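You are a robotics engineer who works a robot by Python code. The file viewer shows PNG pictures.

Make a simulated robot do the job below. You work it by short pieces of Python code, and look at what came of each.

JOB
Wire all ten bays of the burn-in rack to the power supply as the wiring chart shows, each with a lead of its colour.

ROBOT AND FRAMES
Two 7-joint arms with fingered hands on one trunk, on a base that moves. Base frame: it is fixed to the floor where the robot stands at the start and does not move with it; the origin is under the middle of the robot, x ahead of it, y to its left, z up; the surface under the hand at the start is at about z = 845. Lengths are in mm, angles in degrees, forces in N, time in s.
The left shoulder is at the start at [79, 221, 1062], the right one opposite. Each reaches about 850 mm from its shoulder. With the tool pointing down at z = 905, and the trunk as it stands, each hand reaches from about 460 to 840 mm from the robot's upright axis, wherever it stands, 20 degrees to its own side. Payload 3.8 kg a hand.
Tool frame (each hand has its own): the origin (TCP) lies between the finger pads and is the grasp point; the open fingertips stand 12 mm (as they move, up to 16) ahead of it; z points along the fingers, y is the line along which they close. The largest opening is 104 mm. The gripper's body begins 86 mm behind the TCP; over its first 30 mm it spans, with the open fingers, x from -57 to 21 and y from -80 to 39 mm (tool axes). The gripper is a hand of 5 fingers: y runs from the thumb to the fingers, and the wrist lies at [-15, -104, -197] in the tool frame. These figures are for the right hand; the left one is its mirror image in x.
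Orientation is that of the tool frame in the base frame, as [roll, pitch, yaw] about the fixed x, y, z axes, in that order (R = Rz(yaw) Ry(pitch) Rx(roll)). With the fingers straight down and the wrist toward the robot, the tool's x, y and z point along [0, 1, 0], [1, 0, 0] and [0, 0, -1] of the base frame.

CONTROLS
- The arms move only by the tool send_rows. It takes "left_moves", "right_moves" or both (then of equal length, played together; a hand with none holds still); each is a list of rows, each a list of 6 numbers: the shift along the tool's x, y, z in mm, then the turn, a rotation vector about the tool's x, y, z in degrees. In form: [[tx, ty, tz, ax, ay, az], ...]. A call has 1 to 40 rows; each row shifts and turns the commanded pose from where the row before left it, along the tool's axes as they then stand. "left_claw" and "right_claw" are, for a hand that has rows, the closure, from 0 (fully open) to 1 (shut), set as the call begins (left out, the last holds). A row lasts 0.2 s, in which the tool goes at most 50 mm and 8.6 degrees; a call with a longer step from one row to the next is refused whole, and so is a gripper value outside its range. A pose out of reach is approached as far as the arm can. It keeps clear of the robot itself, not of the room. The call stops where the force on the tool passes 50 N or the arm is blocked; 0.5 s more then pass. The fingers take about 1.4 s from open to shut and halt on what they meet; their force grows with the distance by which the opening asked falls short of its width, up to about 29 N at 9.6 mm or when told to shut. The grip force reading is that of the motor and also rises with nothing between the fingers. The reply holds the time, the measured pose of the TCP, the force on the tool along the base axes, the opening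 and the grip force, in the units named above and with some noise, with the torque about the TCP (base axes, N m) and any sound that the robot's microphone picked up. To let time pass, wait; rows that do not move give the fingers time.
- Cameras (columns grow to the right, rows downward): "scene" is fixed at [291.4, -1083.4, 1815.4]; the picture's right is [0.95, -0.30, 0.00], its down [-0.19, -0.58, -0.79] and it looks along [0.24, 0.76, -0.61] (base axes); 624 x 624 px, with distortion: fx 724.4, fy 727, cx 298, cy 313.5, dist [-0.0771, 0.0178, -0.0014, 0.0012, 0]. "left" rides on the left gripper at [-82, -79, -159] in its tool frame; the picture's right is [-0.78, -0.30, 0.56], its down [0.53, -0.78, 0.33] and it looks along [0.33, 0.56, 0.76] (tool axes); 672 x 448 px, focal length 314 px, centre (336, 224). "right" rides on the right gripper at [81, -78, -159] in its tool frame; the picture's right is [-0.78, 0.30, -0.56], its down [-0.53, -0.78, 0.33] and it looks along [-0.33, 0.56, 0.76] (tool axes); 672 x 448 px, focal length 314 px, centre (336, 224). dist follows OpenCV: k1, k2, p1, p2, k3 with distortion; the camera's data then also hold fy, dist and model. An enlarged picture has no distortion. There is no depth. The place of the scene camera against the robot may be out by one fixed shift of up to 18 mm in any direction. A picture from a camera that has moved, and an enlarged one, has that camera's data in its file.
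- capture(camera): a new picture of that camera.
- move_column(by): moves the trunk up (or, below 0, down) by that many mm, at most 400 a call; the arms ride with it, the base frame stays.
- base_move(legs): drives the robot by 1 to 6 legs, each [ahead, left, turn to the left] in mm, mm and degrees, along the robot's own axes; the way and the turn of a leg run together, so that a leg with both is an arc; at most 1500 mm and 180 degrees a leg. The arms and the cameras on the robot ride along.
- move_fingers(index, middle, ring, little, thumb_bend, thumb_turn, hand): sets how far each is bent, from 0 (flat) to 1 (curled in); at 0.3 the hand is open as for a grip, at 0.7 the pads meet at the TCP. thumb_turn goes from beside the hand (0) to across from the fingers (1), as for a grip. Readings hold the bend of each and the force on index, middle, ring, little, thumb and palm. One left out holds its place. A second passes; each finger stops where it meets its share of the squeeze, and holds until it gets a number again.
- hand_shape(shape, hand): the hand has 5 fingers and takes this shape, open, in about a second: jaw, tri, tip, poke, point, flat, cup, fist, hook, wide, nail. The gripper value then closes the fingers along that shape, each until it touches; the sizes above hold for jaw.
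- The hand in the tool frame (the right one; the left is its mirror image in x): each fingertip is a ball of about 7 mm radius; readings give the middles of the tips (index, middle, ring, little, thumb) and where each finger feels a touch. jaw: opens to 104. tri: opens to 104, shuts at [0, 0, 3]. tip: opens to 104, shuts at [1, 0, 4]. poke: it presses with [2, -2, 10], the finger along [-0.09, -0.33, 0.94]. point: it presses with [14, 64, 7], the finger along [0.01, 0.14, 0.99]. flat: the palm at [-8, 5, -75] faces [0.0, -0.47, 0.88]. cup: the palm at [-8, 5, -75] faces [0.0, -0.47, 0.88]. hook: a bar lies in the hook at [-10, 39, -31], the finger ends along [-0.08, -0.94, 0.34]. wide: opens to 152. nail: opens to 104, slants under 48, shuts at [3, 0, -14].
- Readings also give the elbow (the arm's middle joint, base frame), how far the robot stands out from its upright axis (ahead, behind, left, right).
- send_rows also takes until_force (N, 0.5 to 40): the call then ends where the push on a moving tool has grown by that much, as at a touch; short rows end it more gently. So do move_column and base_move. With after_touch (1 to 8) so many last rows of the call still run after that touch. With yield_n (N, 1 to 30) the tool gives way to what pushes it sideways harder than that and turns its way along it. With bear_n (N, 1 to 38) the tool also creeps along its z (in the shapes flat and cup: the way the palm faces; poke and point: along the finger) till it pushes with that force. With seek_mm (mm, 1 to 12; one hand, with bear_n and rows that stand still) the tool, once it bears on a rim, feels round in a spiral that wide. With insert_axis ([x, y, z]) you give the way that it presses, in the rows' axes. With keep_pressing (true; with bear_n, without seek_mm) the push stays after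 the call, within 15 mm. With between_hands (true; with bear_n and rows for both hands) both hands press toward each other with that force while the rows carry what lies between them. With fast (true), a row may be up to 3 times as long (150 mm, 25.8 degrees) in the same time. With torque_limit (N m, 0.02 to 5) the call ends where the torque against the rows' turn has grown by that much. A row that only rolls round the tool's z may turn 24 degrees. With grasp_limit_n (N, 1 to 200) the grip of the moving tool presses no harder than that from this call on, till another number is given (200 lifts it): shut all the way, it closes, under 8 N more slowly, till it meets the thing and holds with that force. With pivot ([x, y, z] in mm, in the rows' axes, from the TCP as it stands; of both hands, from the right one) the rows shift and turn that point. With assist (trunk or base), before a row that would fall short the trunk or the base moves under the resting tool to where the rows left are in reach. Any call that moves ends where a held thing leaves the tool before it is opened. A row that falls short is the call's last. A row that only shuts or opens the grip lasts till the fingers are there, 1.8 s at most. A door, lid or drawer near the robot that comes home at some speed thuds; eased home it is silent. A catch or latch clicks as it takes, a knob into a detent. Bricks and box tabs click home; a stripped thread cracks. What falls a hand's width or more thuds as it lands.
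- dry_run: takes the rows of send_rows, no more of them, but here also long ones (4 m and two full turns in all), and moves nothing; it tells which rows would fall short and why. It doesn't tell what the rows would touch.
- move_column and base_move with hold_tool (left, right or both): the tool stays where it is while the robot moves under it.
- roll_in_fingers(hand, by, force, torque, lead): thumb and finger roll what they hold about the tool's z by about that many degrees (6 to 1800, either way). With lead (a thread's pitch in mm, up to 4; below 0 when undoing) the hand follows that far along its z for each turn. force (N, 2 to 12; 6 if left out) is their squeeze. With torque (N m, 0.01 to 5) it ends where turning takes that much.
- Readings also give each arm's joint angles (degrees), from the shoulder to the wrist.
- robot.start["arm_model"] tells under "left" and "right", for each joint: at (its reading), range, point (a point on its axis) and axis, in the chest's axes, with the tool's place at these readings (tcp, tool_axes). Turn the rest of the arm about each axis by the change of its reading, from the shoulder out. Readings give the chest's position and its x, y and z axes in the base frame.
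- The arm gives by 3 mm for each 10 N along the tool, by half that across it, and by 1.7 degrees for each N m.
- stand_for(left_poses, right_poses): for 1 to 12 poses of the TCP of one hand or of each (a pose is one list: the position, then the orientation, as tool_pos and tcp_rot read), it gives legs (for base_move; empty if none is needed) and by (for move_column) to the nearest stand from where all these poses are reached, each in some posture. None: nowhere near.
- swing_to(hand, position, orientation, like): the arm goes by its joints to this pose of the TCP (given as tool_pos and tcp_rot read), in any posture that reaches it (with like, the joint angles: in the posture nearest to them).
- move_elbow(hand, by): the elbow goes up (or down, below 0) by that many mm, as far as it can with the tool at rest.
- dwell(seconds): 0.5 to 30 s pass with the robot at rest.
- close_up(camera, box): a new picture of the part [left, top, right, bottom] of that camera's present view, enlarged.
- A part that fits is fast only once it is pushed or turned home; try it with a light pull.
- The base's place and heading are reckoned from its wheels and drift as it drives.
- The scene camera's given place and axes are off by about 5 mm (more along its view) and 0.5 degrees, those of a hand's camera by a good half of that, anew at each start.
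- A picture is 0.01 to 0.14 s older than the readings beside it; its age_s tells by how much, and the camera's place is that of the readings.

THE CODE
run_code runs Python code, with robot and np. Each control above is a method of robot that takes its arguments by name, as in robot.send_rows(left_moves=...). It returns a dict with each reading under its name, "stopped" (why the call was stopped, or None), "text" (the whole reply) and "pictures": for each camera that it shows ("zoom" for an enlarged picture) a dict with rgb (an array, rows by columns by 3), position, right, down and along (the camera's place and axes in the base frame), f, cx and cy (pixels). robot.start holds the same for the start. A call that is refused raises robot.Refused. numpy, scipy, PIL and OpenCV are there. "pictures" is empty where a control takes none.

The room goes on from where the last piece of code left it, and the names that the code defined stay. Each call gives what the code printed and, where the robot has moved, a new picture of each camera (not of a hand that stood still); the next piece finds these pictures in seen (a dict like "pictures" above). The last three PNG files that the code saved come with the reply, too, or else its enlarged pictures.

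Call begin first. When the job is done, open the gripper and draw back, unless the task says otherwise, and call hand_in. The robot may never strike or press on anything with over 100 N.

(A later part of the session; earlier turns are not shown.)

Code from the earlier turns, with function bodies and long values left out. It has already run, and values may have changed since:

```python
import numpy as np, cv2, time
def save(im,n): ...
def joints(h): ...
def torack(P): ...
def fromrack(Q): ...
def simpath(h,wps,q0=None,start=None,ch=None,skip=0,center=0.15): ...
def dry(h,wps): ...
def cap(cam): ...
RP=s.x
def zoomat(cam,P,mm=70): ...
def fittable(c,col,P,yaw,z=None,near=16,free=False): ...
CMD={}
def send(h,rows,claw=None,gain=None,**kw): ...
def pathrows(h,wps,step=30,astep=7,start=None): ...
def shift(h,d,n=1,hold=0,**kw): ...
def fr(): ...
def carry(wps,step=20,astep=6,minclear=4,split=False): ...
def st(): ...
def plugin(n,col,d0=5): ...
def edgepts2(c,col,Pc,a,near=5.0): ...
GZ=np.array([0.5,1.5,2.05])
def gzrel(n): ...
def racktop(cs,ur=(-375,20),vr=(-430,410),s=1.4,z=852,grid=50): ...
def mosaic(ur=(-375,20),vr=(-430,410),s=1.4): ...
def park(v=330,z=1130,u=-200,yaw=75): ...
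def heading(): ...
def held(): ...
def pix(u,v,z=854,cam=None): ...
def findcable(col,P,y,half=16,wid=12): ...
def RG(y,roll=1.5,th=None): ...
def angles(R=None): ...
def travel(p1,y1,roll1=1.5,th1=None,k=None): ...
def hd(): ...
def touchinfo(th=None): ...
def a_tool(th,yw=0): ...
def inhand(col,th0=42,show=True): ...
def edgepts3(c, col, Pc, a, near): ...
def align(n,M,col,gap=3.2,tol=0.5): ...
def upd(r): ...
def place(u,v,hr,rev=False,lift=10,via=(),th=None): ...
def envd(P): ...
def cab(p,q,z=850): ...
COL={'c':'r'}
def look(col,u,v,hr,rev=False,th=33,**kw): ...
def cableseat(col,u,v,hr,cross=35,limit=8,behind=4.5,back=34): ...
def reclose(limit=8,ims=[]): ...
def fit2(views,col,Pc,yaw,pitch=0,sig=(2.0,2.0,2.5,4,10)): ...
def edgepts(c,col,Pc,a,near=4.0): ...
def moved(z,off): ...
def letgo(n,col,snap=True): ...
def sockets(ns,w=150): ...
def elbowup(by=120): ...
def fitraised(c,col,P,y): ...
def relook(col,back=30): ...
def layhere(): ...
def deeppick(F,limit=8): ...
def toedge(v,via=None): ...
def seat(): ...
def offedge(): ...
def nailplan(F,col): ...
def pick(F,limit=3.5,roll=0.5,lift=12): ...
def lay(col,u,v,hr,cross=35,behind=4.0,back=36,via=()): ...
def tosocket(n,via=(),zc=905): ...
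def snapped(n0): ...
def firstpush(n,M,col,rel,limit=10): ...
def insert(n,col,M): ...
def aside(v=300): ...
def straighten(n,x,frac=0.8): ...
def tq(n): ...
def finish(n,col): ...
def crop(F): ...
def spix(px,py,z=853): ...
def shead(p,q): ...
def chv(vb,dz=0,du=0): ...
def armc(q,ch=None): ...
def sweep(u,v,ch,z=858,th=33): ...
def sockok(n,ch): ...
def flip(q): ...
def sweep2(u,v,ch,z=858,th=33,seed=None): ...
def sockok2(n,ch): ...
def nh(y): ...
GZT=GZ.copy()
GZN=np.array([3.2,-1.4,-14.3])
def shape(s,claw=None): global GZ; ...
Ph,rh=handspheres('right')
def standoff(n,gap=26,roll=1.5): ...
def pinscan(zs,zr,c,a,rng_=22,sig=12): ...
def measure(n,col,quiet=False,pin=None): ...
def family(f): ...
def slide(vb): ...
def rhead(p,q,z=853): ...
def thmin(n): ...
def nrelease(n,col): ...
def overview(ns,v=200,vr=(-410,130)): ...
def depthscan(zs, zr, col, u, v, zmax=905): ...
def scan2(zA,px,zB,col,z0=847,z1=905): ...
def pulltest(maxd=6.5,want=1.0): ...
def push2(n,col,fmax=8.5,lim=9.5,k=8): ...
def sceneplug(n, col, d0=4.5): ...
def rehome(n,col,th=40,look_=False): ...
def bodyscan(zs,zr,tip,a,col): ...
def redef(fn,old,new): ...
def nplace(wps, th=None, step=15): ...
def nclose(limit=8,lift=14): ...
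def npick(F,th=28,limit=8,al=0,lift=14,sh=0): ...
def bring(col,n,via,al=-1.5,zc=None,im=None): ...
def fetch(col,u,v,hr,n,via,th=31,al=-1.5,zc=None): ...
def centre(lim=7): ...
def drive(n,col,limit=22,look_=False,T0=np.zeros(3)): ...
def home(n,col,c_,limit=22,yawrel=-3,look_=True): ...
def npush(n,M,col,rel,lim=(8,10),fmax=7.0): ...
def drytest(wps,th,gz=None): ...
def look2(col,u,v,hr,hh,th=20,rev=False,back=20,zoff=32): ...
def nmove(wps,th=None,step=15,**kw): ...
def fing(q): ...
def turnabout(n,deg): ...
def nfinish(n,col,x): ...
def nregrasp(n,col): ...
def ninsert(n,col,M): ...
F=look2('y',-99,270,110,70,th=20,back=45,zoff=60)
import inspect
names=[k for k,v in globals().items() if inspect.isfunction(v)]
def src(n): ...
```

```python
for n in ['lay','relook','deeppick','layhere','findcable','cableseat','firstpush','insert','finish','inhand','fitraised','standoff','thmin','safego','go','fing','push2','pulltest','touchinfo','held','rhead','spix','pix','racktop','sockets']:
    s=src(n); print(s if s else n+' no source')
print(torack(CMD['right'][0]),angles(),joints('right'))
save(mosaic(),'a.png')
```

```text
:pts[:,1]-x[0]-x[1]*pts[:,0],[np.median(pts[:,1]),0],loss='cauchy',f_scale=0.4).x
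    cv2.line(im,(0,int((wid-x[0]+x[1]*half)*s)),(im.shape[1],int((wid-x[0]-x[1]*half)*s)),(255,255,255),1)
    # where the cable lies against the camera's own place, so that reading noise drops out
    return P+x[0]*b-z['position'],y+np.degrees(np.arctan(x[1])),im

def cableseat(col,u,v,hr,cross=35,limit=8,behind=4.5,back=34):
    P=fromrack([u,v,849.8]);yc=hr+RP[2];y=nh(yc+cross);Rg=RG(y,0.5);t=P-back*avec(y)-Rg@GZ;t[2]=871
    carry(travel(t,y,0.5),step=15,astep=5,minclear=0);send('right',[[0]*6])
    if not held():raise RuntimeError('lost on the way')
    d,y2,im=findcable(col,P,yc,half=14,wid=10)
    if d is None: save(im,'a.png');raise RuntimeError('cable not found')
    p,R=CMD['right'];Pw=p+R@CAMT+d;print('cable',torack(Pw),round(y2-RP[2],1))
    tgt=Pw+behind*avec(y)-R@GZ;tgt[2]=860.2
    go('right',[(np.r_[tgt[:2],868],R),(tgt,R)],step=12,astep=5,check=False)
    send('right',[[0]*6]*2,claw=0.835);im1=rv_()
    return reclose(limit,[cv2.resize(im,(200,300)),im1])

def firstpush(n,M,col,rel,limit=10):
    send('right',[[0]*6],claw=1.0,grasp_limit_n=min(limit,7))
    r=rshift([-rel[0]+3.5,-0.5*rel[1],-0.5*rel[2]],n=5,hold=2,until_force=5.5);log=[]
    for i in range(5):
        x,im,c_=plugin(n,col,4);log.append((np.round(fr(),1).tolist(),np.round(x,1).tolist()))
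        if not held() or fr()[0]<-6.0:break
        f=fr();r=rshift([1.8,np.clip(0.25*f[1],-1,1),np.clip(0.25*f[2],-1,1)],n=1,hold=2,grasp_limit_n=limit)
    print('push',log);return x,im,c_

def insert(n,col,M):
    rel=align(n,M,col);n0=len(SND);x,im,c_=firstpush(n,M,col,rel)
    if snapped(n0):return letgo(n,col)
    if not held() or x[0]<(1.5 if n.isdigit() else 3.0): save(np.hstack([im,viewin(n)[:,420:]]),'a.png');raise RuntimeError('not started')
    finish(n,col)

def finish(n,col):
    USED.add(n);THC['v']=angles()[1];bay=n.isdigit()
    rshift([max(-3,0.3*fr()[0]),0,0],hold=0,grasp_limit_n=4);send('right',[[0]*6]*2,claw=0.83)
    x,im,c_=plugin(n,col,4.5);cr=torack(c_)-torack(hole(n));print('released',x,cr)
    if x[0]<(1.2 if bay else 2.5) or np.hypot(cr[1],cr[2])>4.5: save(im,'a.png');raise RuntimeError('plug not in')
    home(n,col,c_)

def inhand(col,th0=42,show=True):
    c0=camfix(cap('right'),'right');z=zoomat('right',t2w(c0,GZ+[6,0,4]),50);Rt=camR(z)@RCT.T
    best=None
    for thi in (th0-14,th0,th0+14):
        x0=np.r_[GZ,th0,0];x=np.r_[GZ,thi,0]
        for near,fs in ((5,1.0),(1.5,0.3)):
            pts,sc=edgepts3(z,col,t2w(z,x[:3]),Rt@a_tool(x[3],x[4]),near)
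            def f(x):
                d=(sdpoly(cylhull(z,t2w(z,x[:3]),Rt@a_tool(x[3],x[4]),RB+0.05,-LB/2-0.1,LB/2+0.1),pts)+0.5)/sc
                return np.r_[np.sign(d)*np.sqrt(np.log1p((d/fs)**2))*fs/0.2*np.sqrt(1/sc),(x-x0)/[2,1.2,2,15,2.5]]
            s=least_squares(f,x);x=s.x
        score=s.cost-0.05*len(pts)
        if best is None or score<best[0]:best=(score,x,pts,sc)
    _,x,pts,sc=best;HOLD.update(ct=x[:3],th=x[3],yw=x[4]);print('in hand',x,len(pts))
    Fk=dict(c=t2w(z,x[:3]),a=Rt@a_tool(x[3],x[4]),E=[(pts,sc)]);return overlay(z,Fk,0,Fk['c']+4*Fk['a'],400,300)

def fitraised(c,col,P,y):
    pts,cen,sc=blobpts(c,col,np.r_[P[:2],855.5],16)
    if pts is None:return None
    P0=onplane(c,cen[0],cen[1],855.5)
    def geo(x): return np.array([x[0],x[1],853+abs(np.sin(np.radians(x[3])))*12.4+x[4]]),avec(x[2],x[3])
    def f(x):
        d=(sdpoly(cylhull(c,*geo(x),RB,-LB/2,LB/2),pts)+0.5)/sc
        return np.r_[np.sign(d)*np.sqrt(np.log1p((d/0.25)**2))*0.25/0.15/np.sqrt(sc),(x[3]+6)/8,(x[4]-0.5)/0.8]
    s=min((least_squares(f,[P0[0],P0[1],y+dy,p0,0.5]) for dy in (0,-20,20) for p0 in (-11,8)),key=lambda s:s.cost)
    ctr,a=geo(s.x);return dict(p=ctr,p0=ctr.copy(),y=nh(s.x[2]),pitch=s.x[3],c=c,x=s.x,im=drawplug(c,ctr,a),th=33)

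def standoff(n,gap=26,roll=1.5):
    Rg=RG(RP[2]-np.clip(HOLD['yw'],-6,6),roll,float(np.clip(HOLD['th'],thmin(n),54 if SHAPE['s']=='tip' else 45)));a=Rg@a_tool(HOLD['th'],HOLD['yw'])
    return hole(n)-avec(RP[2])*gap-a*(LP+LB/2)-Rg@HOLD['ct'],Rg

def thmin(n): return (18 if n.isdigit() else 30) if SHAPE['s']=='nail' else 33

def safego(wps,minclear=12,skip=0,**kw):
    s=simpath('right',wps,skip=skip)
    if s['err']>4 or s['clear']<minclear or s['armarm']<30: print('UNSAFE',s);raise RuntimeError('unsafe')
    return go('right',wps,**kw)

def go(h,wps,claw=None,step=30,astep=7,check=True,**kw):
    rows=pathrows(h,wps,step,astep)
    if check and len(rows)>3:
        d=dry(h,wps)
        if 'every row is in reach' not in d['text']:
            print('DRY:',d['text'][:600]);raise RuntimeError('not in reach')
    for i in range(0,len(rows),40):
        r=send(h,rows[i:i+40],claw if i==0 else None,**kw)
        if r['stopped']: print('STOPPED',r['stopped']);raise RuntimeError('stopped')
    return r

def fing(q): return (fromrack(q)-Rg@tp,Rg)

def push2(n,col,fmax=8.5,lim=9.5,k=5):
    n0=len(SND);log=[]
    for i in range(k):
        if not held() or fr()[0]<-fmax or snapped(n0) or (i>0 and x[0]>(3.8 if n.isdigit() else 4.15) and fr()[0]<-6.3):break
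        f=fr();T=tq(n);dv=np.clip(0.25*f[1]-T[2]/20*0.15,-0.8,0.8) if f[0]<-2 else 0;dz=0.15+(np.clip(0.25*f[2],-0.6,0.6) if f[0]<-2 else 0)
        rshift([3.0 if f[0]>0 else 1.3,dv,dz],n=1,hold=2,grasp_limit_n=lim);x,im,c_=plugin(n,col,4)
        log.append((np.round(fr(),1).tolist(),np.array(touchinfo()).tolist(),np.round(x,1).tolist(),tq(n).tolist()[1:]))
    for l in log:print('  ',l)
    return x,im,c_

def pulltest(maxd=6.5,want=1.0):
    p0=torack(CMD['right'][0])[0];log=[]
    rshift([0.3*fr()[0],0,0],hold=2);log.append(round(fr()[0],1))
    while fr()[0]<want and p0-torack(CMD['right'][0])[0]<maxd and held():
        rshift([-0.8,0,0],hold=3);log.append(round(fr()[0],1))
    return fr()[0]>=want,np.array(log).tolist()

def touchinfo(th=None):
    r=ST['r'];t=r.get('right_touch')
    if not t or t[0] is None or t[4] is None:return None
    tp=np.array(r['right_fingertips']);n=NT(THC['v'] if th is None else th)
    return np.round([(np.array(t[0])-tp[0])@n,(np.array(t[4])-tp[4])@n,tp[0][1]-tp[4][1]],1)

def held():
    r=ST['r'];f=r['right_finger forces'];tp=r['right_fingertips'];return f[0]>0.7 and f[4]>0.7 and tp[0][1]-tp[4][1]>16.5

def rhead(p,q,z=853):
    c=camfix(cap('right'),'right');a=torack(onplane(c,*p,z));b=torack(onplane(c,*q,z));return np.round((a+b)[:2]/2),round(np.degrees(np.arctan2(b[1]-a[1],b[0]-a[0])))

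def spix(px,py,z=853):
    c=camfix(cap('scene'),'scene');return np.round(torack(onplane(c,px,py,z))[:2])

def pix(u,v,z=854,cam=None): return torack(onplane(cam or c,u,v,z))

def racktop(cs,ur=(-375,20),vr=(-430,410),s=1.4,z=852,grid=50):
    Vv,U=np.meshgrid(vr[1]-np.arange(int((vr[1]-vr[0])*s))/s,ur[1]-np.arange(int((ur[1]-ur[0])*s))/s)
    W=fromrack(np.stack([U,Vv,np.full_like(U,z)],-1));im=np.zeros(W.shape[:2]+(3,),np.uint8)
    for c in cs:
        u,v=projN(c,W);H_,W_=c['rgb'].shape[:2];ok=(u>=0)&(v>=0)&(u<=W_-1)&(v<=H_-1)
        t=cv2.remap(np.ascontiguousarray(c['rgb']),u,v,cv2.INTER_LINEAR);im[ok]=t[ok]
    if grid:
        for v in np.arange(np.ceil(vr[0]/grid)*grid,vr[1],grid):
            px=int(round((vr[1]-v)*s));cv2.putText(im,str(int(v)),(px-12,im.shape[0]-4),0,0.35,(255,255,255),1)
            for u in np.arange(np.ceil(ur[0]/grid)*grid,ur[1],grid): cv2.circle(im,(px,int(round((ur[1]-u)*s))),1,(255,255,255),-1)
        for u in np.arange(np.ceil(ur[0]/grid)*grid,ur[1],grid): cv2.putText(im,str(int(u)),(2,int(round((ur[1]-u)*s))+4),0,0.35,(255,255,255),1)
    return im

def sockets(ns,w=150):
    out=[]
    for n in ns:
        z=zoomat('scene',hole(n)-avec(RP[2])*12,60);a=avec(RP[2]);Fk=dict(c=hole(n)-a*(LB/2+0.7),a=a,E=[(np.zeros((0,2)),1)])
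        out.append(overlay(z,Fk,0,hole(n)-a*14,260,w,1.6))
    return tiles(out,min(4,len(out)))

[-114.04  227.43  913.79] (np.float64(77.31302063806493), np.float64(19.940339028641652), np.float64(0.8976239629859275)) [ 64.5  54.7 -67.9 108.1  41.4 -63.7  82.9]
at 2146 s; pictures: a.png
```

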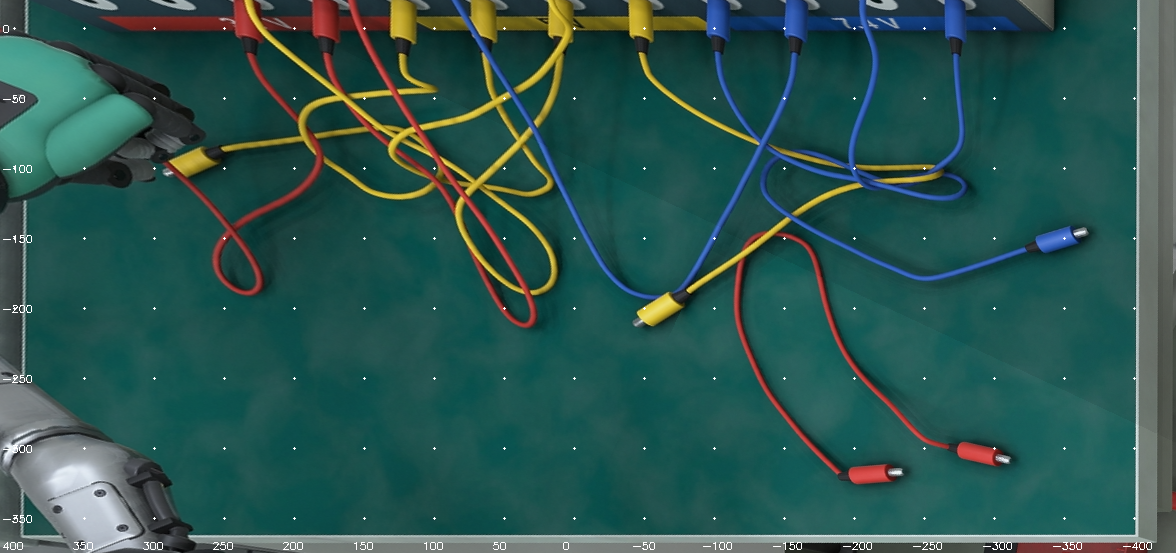

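```python
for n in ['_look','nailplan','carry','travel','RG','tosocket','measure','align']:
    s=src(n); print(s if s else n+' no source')
c1=cap('right');c2=cap('scene');c3=cap('left')
save(c1['rgb'],'a.png');save(zoomat('scene',fromrack([-110,250,900]),170)['rgb'],'b.png');save(c2['rgb'],'c.png')
```

```text
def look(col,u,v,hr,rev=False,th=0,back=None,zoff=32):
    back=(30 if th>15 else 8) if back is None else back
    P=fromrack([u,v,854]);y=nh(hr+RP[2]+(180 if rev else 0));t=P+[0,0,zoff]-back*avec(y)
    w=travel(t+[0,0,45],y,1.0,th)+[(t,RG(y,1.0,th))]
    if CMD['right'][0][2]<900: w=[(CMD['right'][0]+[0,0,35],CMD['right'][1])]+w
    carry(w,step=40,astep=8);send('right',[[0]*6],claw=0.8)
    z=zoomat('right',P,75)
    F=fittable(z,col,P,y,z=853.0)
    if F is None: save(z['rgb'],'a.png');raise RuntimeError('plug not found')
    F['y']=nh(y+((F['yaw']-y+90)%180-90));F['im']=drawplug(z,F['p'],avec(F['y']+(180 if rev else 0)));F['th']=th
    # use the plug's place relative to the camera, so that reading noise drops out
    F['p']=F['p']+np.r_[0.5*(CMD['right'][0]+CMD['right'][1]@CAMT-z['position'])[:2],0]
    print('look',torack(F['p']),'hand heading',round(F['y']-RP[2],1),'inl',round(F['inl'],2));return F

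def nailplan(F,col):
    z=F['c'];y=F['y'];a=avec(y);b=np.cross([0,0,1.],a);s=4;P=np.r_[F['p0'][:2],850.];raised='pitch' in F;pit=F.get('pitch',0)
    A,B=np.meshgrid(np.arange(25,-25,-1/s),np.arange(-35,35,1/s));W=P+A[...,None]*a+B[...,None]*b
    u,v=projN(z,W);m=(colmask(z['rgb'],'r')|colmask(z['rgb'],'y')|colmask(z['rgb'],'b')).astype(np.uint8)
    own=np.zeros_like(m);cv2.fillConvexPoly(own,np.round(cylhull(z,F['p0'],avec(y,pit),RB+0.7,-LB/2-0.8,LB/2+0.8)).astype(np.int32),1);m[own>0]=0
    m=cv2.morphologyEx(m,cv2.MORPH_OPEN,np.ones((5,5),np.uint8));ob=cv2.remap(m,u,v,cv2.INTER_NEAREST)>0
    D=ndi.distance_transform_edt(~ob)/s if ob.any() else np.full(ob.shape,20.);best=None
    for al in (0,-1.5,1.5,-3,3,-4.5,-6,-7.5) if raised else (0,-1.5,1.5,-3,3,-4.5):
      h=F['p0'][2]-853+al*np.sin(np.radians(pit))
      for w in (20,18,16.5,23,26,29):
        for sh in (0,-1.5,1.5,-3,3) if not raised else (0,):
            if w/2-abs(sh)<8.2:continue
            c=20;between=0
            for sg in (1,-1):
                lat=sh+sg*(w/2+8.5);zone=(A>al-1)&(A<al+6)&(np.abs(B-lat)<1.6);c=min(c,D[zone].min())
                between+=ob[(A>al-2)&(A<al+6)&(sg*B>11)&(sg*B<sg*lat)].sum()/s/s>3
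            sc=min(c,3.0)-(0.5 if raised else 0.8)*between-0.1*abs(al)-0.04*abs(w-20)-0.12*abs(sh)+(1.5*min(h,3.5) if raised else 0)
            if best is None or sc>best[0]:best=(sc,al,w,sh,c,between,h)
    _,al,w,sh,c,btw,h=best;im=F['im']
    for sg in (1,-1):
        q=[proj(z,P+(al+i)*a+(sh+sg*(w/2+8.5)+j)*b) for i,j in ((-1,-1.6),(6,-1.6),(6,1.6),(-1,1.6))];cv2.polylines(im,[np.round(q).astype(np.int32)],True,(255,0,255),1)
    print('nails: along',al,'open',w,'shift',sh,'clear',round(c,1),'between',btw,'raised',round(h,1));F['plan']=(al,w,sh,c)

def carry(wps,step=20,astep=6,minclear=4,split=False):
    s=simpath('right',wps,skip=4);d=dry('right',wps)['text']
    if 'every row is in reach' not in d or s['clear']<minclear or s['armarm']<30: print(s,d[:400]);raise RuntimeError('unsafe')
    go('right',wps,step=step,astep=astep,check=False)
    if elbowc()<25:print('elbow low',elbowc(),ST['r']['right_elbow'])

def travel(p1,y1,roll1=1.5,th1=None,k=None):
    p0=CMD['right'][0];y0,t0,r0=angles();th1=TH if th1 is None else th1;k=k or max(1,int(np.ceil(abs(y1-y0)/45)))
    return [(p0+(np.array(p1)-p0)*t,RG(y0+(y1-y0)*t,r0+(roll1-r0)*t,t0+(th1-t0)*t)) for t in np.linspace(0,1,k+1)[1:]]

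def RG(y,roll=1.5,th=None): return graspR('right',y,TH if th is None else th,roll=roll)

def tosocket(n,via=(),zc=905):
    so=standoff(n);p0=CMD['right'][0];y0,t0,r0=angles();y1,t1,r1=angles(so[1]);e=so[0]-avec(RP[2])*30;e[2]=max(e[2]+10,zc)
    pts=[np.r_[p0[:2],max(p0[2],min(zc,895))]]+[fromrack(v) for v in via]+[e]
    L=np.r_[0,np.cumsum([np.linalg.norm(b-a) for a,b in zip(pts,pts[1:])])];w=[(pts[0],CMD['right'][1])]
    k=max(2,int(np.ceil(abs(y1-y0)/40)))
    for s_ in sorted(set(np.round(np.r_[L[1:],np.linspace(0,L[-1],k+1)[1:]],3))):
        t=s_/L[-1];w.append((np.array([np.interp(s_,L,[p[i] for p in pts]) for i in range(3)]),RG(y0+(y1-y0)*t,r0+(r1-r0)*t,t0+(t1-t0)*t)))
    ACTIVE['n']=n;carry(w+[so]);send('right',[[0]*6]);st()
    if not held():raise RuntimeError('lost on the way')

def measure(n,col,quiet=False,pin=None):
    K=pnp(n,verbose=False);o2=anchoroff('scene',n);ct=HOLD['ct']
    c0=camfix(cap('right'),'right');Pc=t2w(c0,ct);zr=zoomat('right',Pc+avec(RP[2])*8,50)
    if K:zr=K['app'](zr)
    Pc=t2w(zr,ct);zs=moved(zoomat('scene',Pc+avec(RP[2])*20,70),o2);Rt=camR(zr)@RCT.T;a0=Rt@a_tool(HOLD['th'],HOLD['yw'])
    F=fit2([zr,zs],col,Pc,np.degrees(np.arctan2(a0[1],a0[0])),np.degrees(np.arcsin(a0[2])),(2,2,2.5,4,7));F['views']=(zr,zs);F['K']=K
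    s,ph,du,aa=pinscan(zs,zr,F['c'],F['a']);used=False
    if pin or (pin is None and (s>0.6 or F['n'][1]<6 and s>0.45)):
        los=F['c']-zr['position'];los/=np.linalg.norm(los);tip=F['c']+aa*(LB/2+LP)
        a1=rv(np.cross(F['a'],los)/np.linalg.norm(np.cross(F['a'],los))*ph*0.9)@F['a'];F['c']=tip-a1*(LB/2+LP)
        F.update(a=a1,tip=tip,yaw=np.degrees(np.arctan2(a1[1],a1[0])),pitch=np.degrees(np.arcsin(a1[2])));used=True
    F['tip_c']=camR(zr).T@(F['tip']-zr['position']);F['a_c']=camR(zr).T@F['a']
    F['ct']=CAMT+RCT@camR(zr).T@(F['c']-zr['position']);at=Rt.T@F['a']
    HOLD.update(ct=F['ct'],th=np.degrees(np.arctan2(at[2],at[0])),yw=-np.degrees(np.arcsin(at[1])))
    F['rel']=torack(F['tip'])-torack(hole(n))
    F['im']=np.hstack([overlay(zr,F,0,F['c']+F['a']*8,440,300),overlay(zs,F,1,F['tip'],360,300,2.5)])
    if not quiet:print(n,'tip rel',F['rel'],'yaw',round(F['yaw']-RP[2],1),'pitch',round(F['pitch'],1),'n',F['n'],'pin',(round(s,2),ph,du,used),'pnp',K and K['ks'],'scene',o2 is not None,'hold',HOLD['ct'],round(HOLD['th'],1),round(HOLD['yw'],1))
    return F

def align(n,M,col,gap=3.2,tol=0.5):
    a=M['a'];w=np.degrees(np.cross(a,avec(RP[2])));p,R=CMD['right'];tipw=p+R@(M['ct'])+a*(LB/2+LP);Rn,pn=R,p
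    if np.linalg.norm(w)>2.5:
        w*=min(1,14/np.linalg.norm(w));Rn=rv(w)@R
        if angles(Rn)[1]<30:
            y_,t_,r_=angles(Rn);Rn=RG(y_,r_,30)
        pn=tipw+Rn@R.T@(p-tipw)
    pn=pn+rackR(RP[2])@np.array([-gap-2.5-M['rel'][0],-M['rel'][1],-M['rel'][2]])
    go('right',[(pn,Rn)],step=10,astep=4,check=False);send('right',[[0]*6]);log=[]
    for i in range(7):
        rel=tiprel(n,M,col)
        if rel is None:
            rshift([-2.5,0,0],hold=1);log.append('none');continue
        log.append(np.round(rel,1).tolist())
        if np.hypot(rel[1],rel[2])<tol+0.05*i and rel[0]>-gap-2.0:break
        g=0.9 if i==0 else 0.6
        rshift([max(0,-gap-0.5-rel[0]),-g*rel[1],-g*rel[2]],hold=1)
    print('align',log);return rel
at 2146 s; pictures: a.png, b.png, c.png
```

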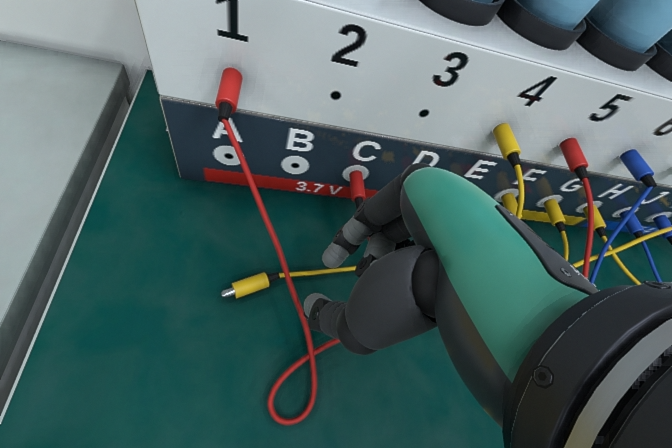

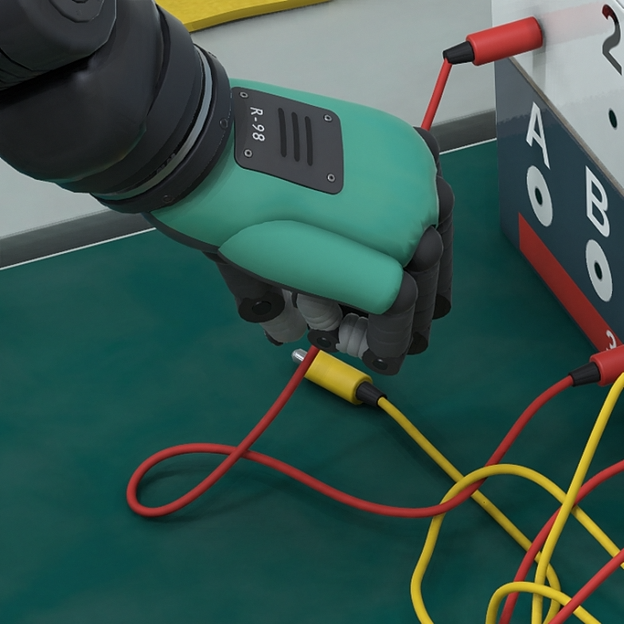

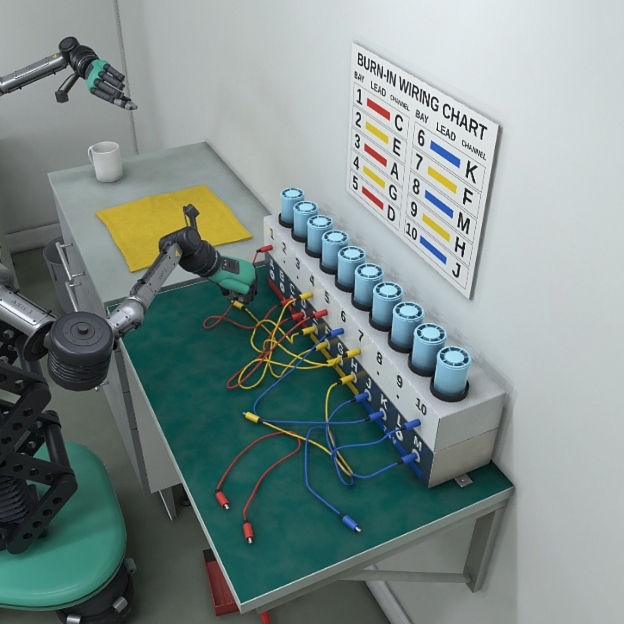

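```python
def W(u,v,z,h,th,gz=None):
    R=RG(nh(h+RP[2]),0.5,th);return (fromrack([u,v,z])-R@(GZ if gz is None else gz),R)
wps=[W(-165,225,940,80,18),W(-170,300,945,100,-5),W(-150,320,925,114,-33),W(-108,296,886,114,-33)]
print(simpath('right',wps,skip=0));print(dry('right',wps)['text'][:200])
carry(wps,step=25,astep=7,minclear=0);send('right',[[0]*6]);st()
z=zoomat('right',F['p'],110);save(z['rgb'],'a.png');save(zoomat('scene',fromrack([-100,280,890]),150)['rgb'],'b.png')
F2=fittable(z,'y',F['p'],F['y'],z=853.0);print(F2 and (torack(F2['p']),F2['yaw']-RP[2],F2['inl']))
```

```text
{'err': 0.0, 'clear': 30, 'marg': 24, 'armarm': 227, 'jump': 4, 'q': array([ 79.,  32., -91., 100.,  26., -78.,  41.])}
every row is in reach
right fingertips at the last pose, as now bent (base frame): [[559.0, 208.0, 886.0], [531.0, 214.0, 933.0], [533.0, 205.0, 949.0], [535.0, 200.0, 961.0], [529.0, 189.0, 887.0]]
[-0.48  0.14  0.31] None [0.1, 0.0, 0.0, 0.0, 0.1, 0.0] 23.0 [0.5, 16.7, 3.2] [0.2, -18.3, 3.3] None
(array([-96.82, 271.32, 853.  ]), np.float64(114.01775181515015), 0.583710407239819)
at 2150 s; pictures: scene, right, a.png, b.png
```

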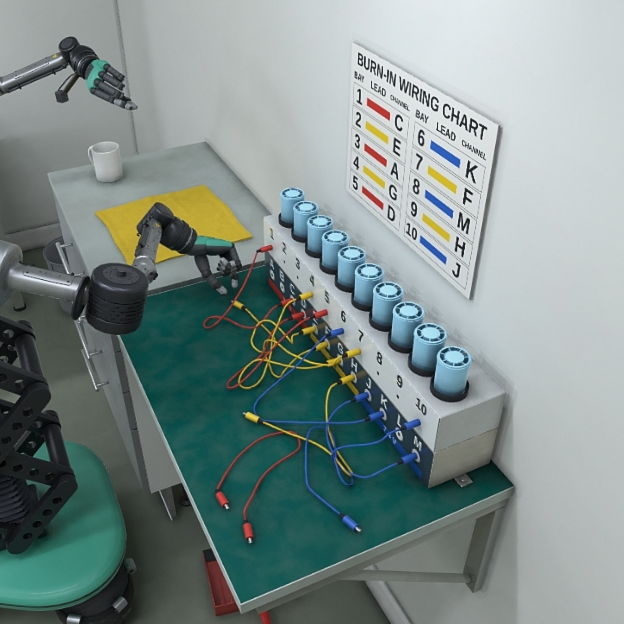

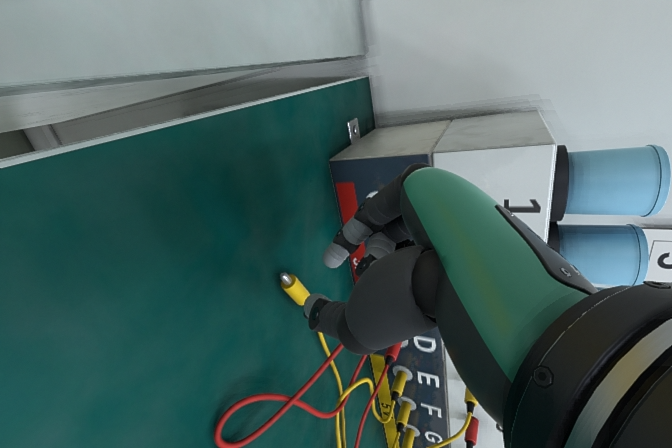

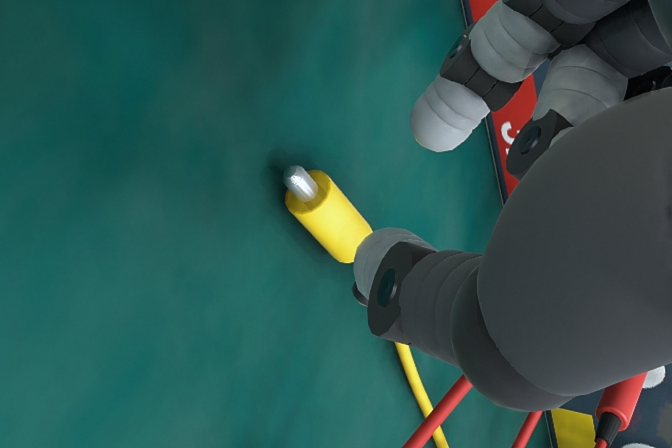

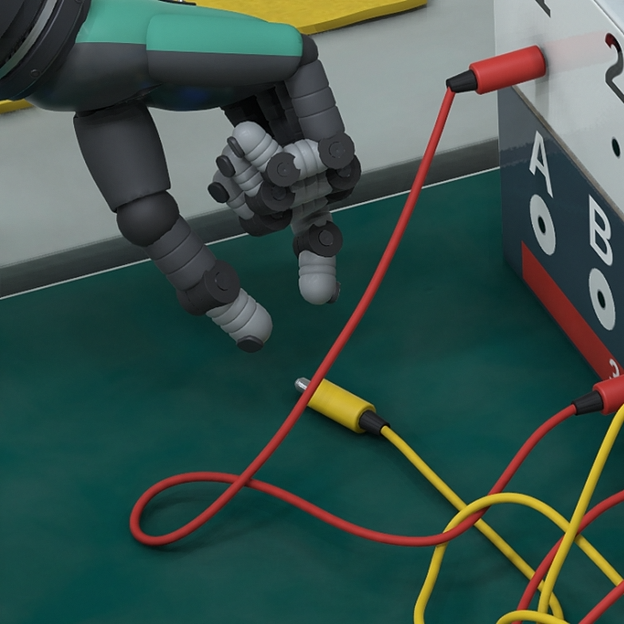

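```python
F['th']=-33;F['plan']=(1.5,20,0,20);COL['c']='y'
pick(F,limit=3.5,lift=8)
save(zoomat('right',CMD['right'][0],110)['rgb'],'a.png');save(zoomat('scene',fromrack([-100,280,890]),150)['rgb'],'b.png')
```

```text
down z 858.1 [2.9, 0.1, 0.0, 0.0, 0.1, 0.1]
[-0.53 -0.23  0.  ] [ 1.8  3.2 22.1] [4.0, 0.1, 0.0, 0.0, 3.8, 0.1] 2.4 [0.8, 10.2, 5.0] [0.0, -11.9, 2.3] None
at 2156 s; pictures: scene, right, a.png, b.png
```

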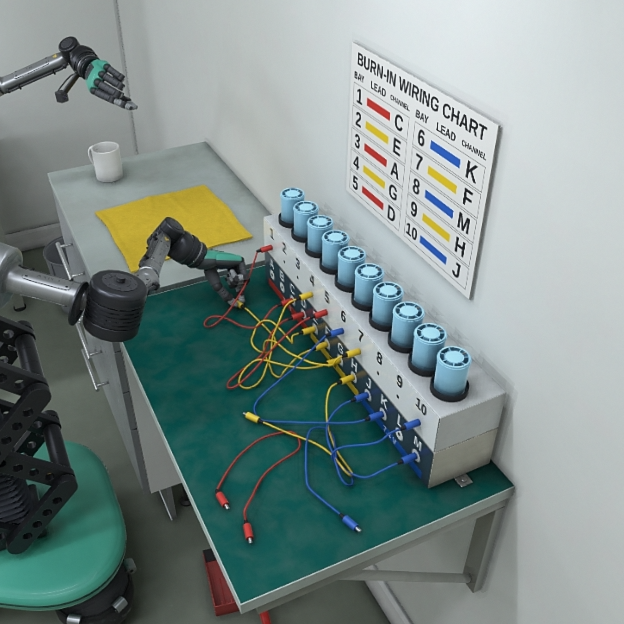

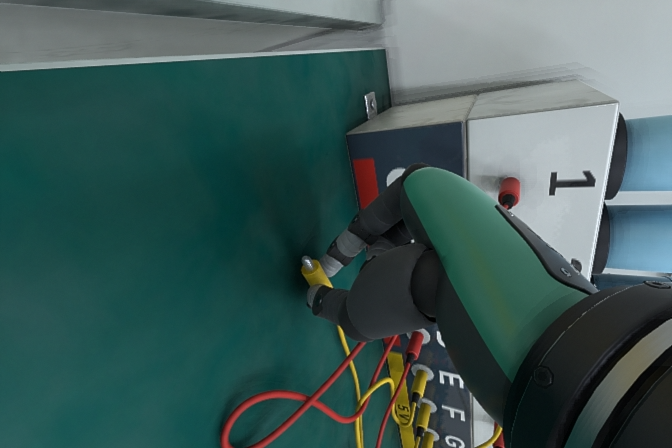

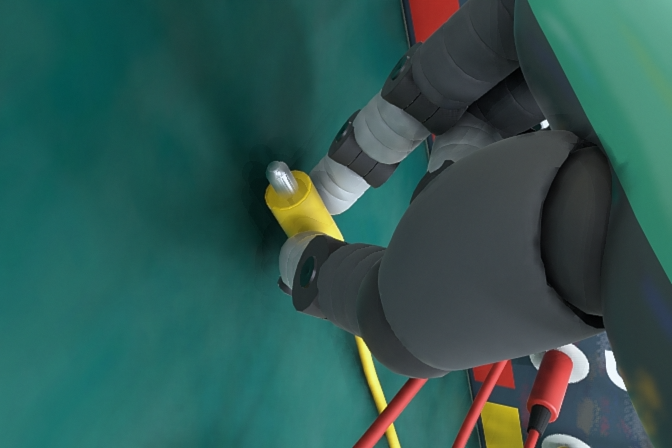

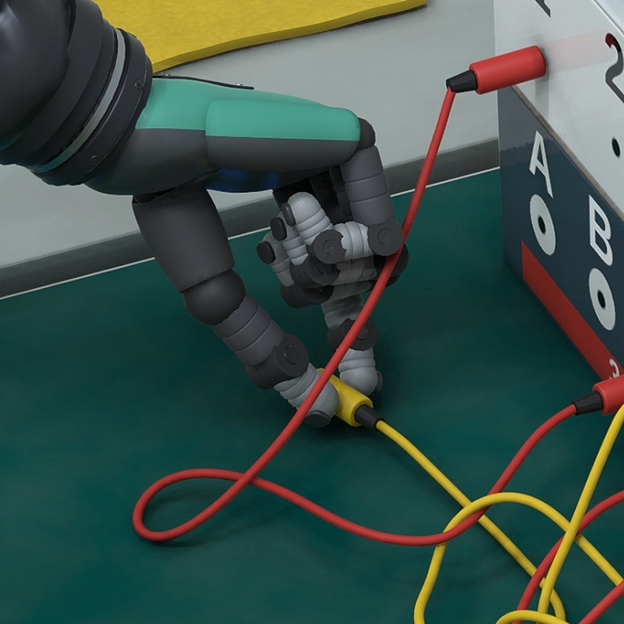

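```python
def wmove(wps,step=12,n=8,**kw):
    w=[W(*q) for q in wps];s=simpath('right',w,skip=4);d=dry('right',w)['text']
    if 'every row is in reach' not in d or s['armarm']<30 or s['clear']<-25:print(s,d[:300]);raise RuntimeError('unsafe')
    rows=pathrows('right',w,step,5)
    for i in range(0,len(rows),n):
        r=send('right',rows[i:i+n],**kw);print(np.round(torack(CMD['right'][0])),np.round(fr(),1),held(),end=' | ')
        if r['stopped'] or not held():print(r['stopped']);return False
    return True
ok=wmove([(-122,312,865,122,-30),(-175,330,865,135,-22),(-215,325,865,142,-18)])
save(zoomat('scene',fromrack([-150,230,870]),260)['rgb'],'b.png')
```

```text
[-166.  326.  867.] [ 0.1  0.4 -1.2] True | [-216.  324.  867.] [ 0.3  0.5 -0.8] True |
at 2160 s; pictures: scene, right, b.png
```

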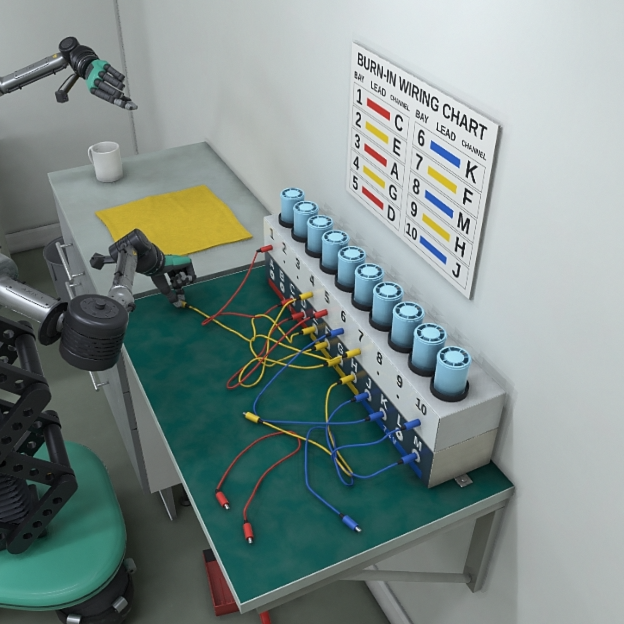

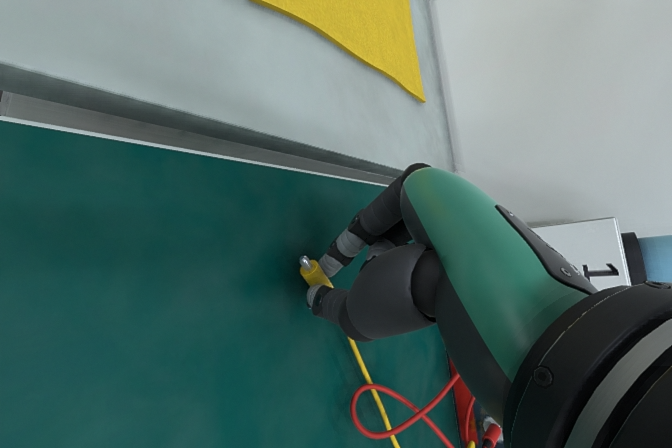

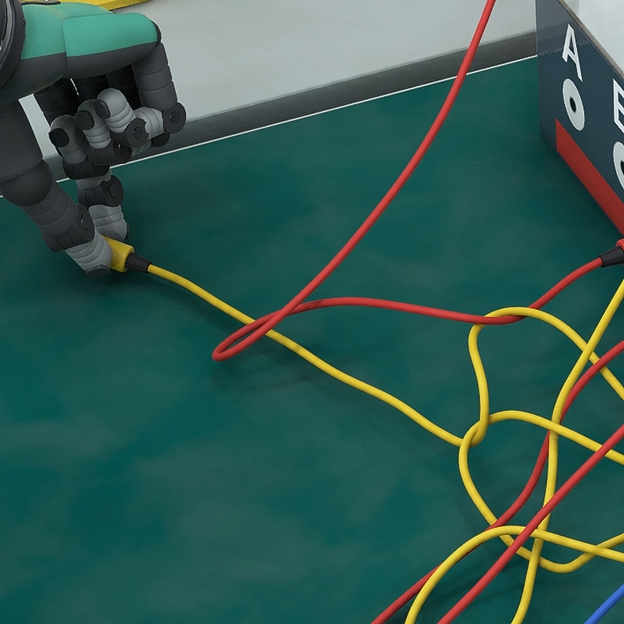

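```python
for u,v,h in [(-280,240,150),(-290,220,155),(-270,200,160),(-260,260,140)]:
    print((u,v,h),drytest([(u,v,880,h,)],31)[0],drytest([(u,v,856,h)],31)[0],drytest([(u,v,865,h)],-10,GZ)[0],drytest([(u,v,865,h)],5,GZ)[0], simpath('right',[W(u,v,856,h,31,GZN)],skip=4))
```

```text
(-280, 240, 150) True True True True {'err': 0.0, 'clear': -8, 'marg': 24, 'armarm': 347, 'jump': 10, 'q': array([ 53.,  61., -67.,  98., 115., -60., -32.])}
(-290, 220, 155) True True True True {'err': 0.0, 'clear': -8, 'marg': 24, 'armarm': 349, 'jump': 11, 'q': array([ 54.,  62., -67.,  97., 117., -65., -38.])}
(-270, 200, 160) True True True True {'err': 0.0, 'clear': -8, 'marg': 25, 'armarm': 351, 'jump': 12, 'q': array([ 56.,  58., -67.,  88., 118., -73., -45.])}
(-260, 260, 140) True True True True {'err': 0.0, 'clear': -8, 'marg': 24, 'armarm': 346, 'jump': 9, 'q': array([ 53.,  60., -67., 100., 110., -52., -21.])}
at 2160 s; pictures: scene
```

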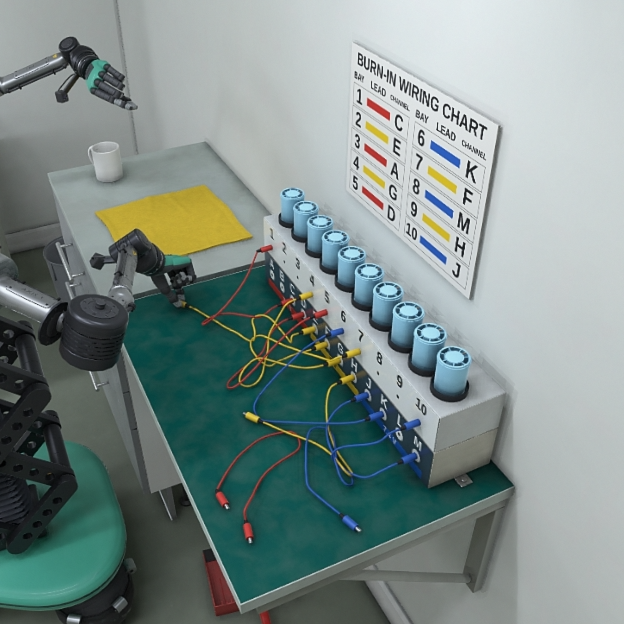

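```python
ok=wmove([(-255,285,865,146,-14),(-285,240,865,150,-10),(-298,205,865,153,-8)],step=10)
save(zoomat('scene',fromrack([-170,190,870]),260)['rgb'],'b.png')
```

```text
[-266.  269.  867.] [-0.8 -0.6  0. ] True | [-299.  204.  867.] [-0.7  1.1  0.3] True |
at 2164 s; pictures: scene, right, b.png
```

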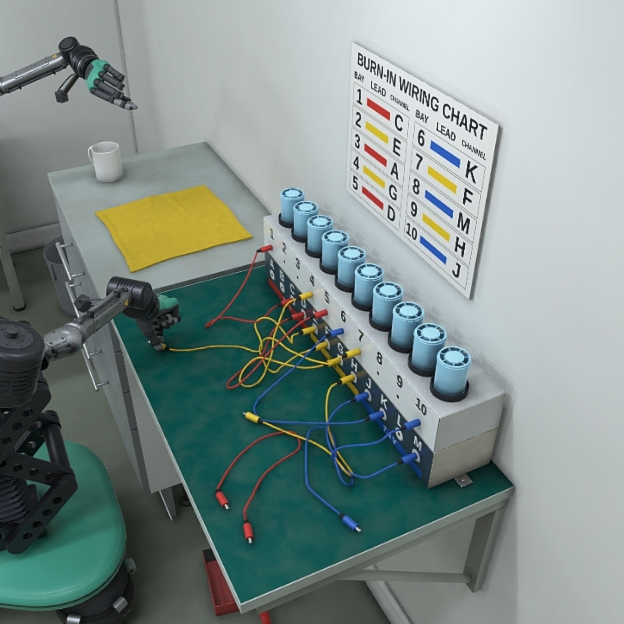

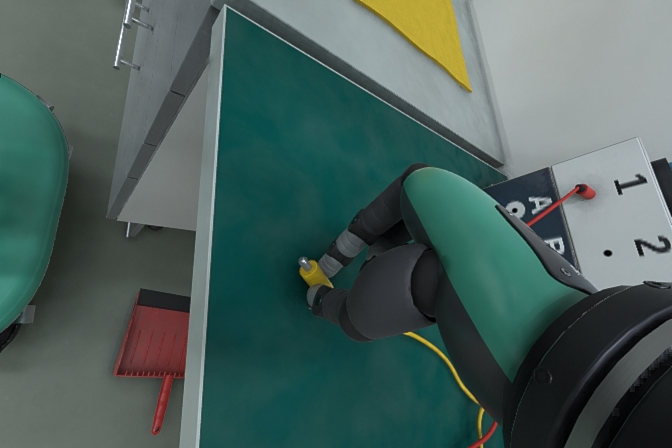

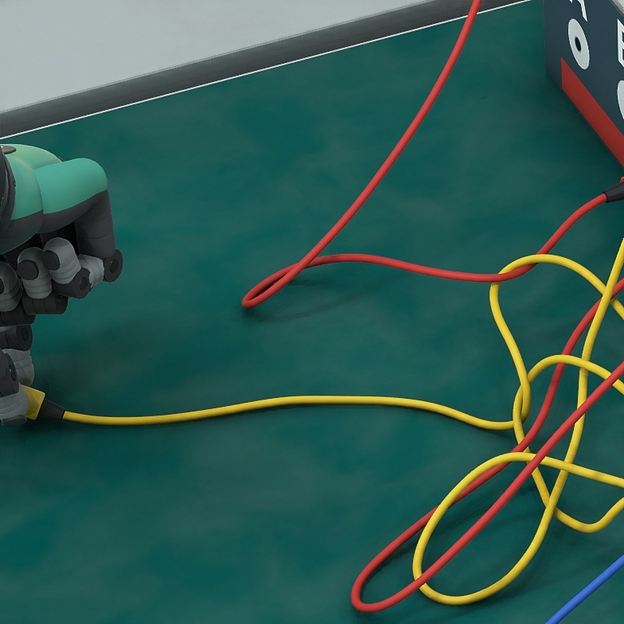

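```python
wmove([(-288,205,864,155,-8)])
z=(CMD['right'][0]+CMD['right'][1]@GZ)[2];shift('right',[0,0,859-z],n=2);shift('right',[0,0,-5],n=4,until_force=1.5)
send('right',[[0]*6]*3,claw=0.81);shift('right',[0,0,40],n=2)
F=look('y',-290,205,155);save(crop(F),'a.png')
```

```text
[-288.  203.  866.] [-0.1  0.1  1.1] True | look [-291.04  202.02  853.  ] hand heading 168.2 inl 0.94
nails: along 0 open 20 shift 0 clear 20 between 0 raised 0.0
at 2171 s; pictures: scene, right, a.png
```

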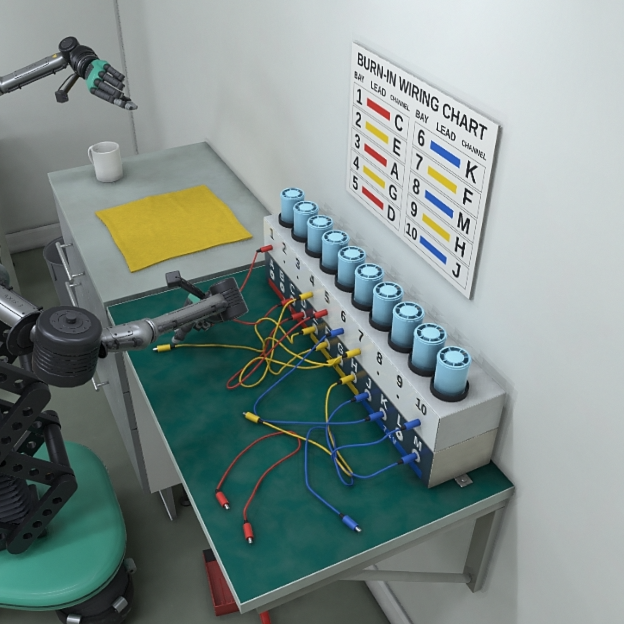

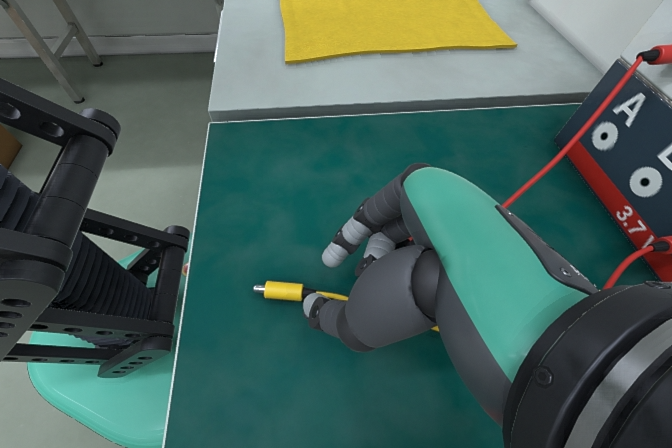

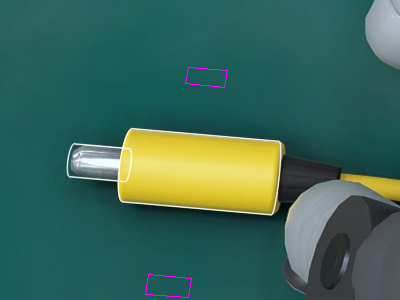

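```python
shape('nail');npick(F,th=31,limit=8,al=-1.5);print(touchinfo())
assert touchinfo()[:2].mean()<2.8
M=bring('y','2',[(-240,200,925),(-160,215,968)],-1.5,None,crop(F))
```

```text
down 854.4 [2.1, 0.0, 0.0, 0.0, 0.0, 0.0] [-1.02 -0.62  2.43] [[-3.1, 20.8, -7.2], None, None, None, None]
[0.29 0.05 0.06] [ 1.1  1.2 21.9] [3.4, 0.1, 0.0, 0.0, 3.4, 0.0] 6.4 [4.1, 9.3, -13.6] [2.3, -12.6, -14.9] None
[ 1.1  1.2 21.9]
[-0.48 -0.28  0.12] [ 1.5  1.4 20.8] [3.2, 0.0, 0.0, 0.0, 3.4, 0.0] 5.5 [3.9, 8.1, -13.5] [1.8, -12.7, -14.7] None
2 tip rel [-19.21   0.62  -3.  ] yaw 1.6 pitch 1.9 n [16.  15.9] pin (np.float64(0.83), np.float64(0.5), 0, True) pnp ['2', '3', 'B'] scene True hold [  4.23   0.48 -10.22] 26.5 3.2
[  82.6   23.5  -83.3   77.9   35.8 -104.4  149.8] [ 5.4 28.9  1.4]
at 2190 s; pictures: scene, right, a.png
```

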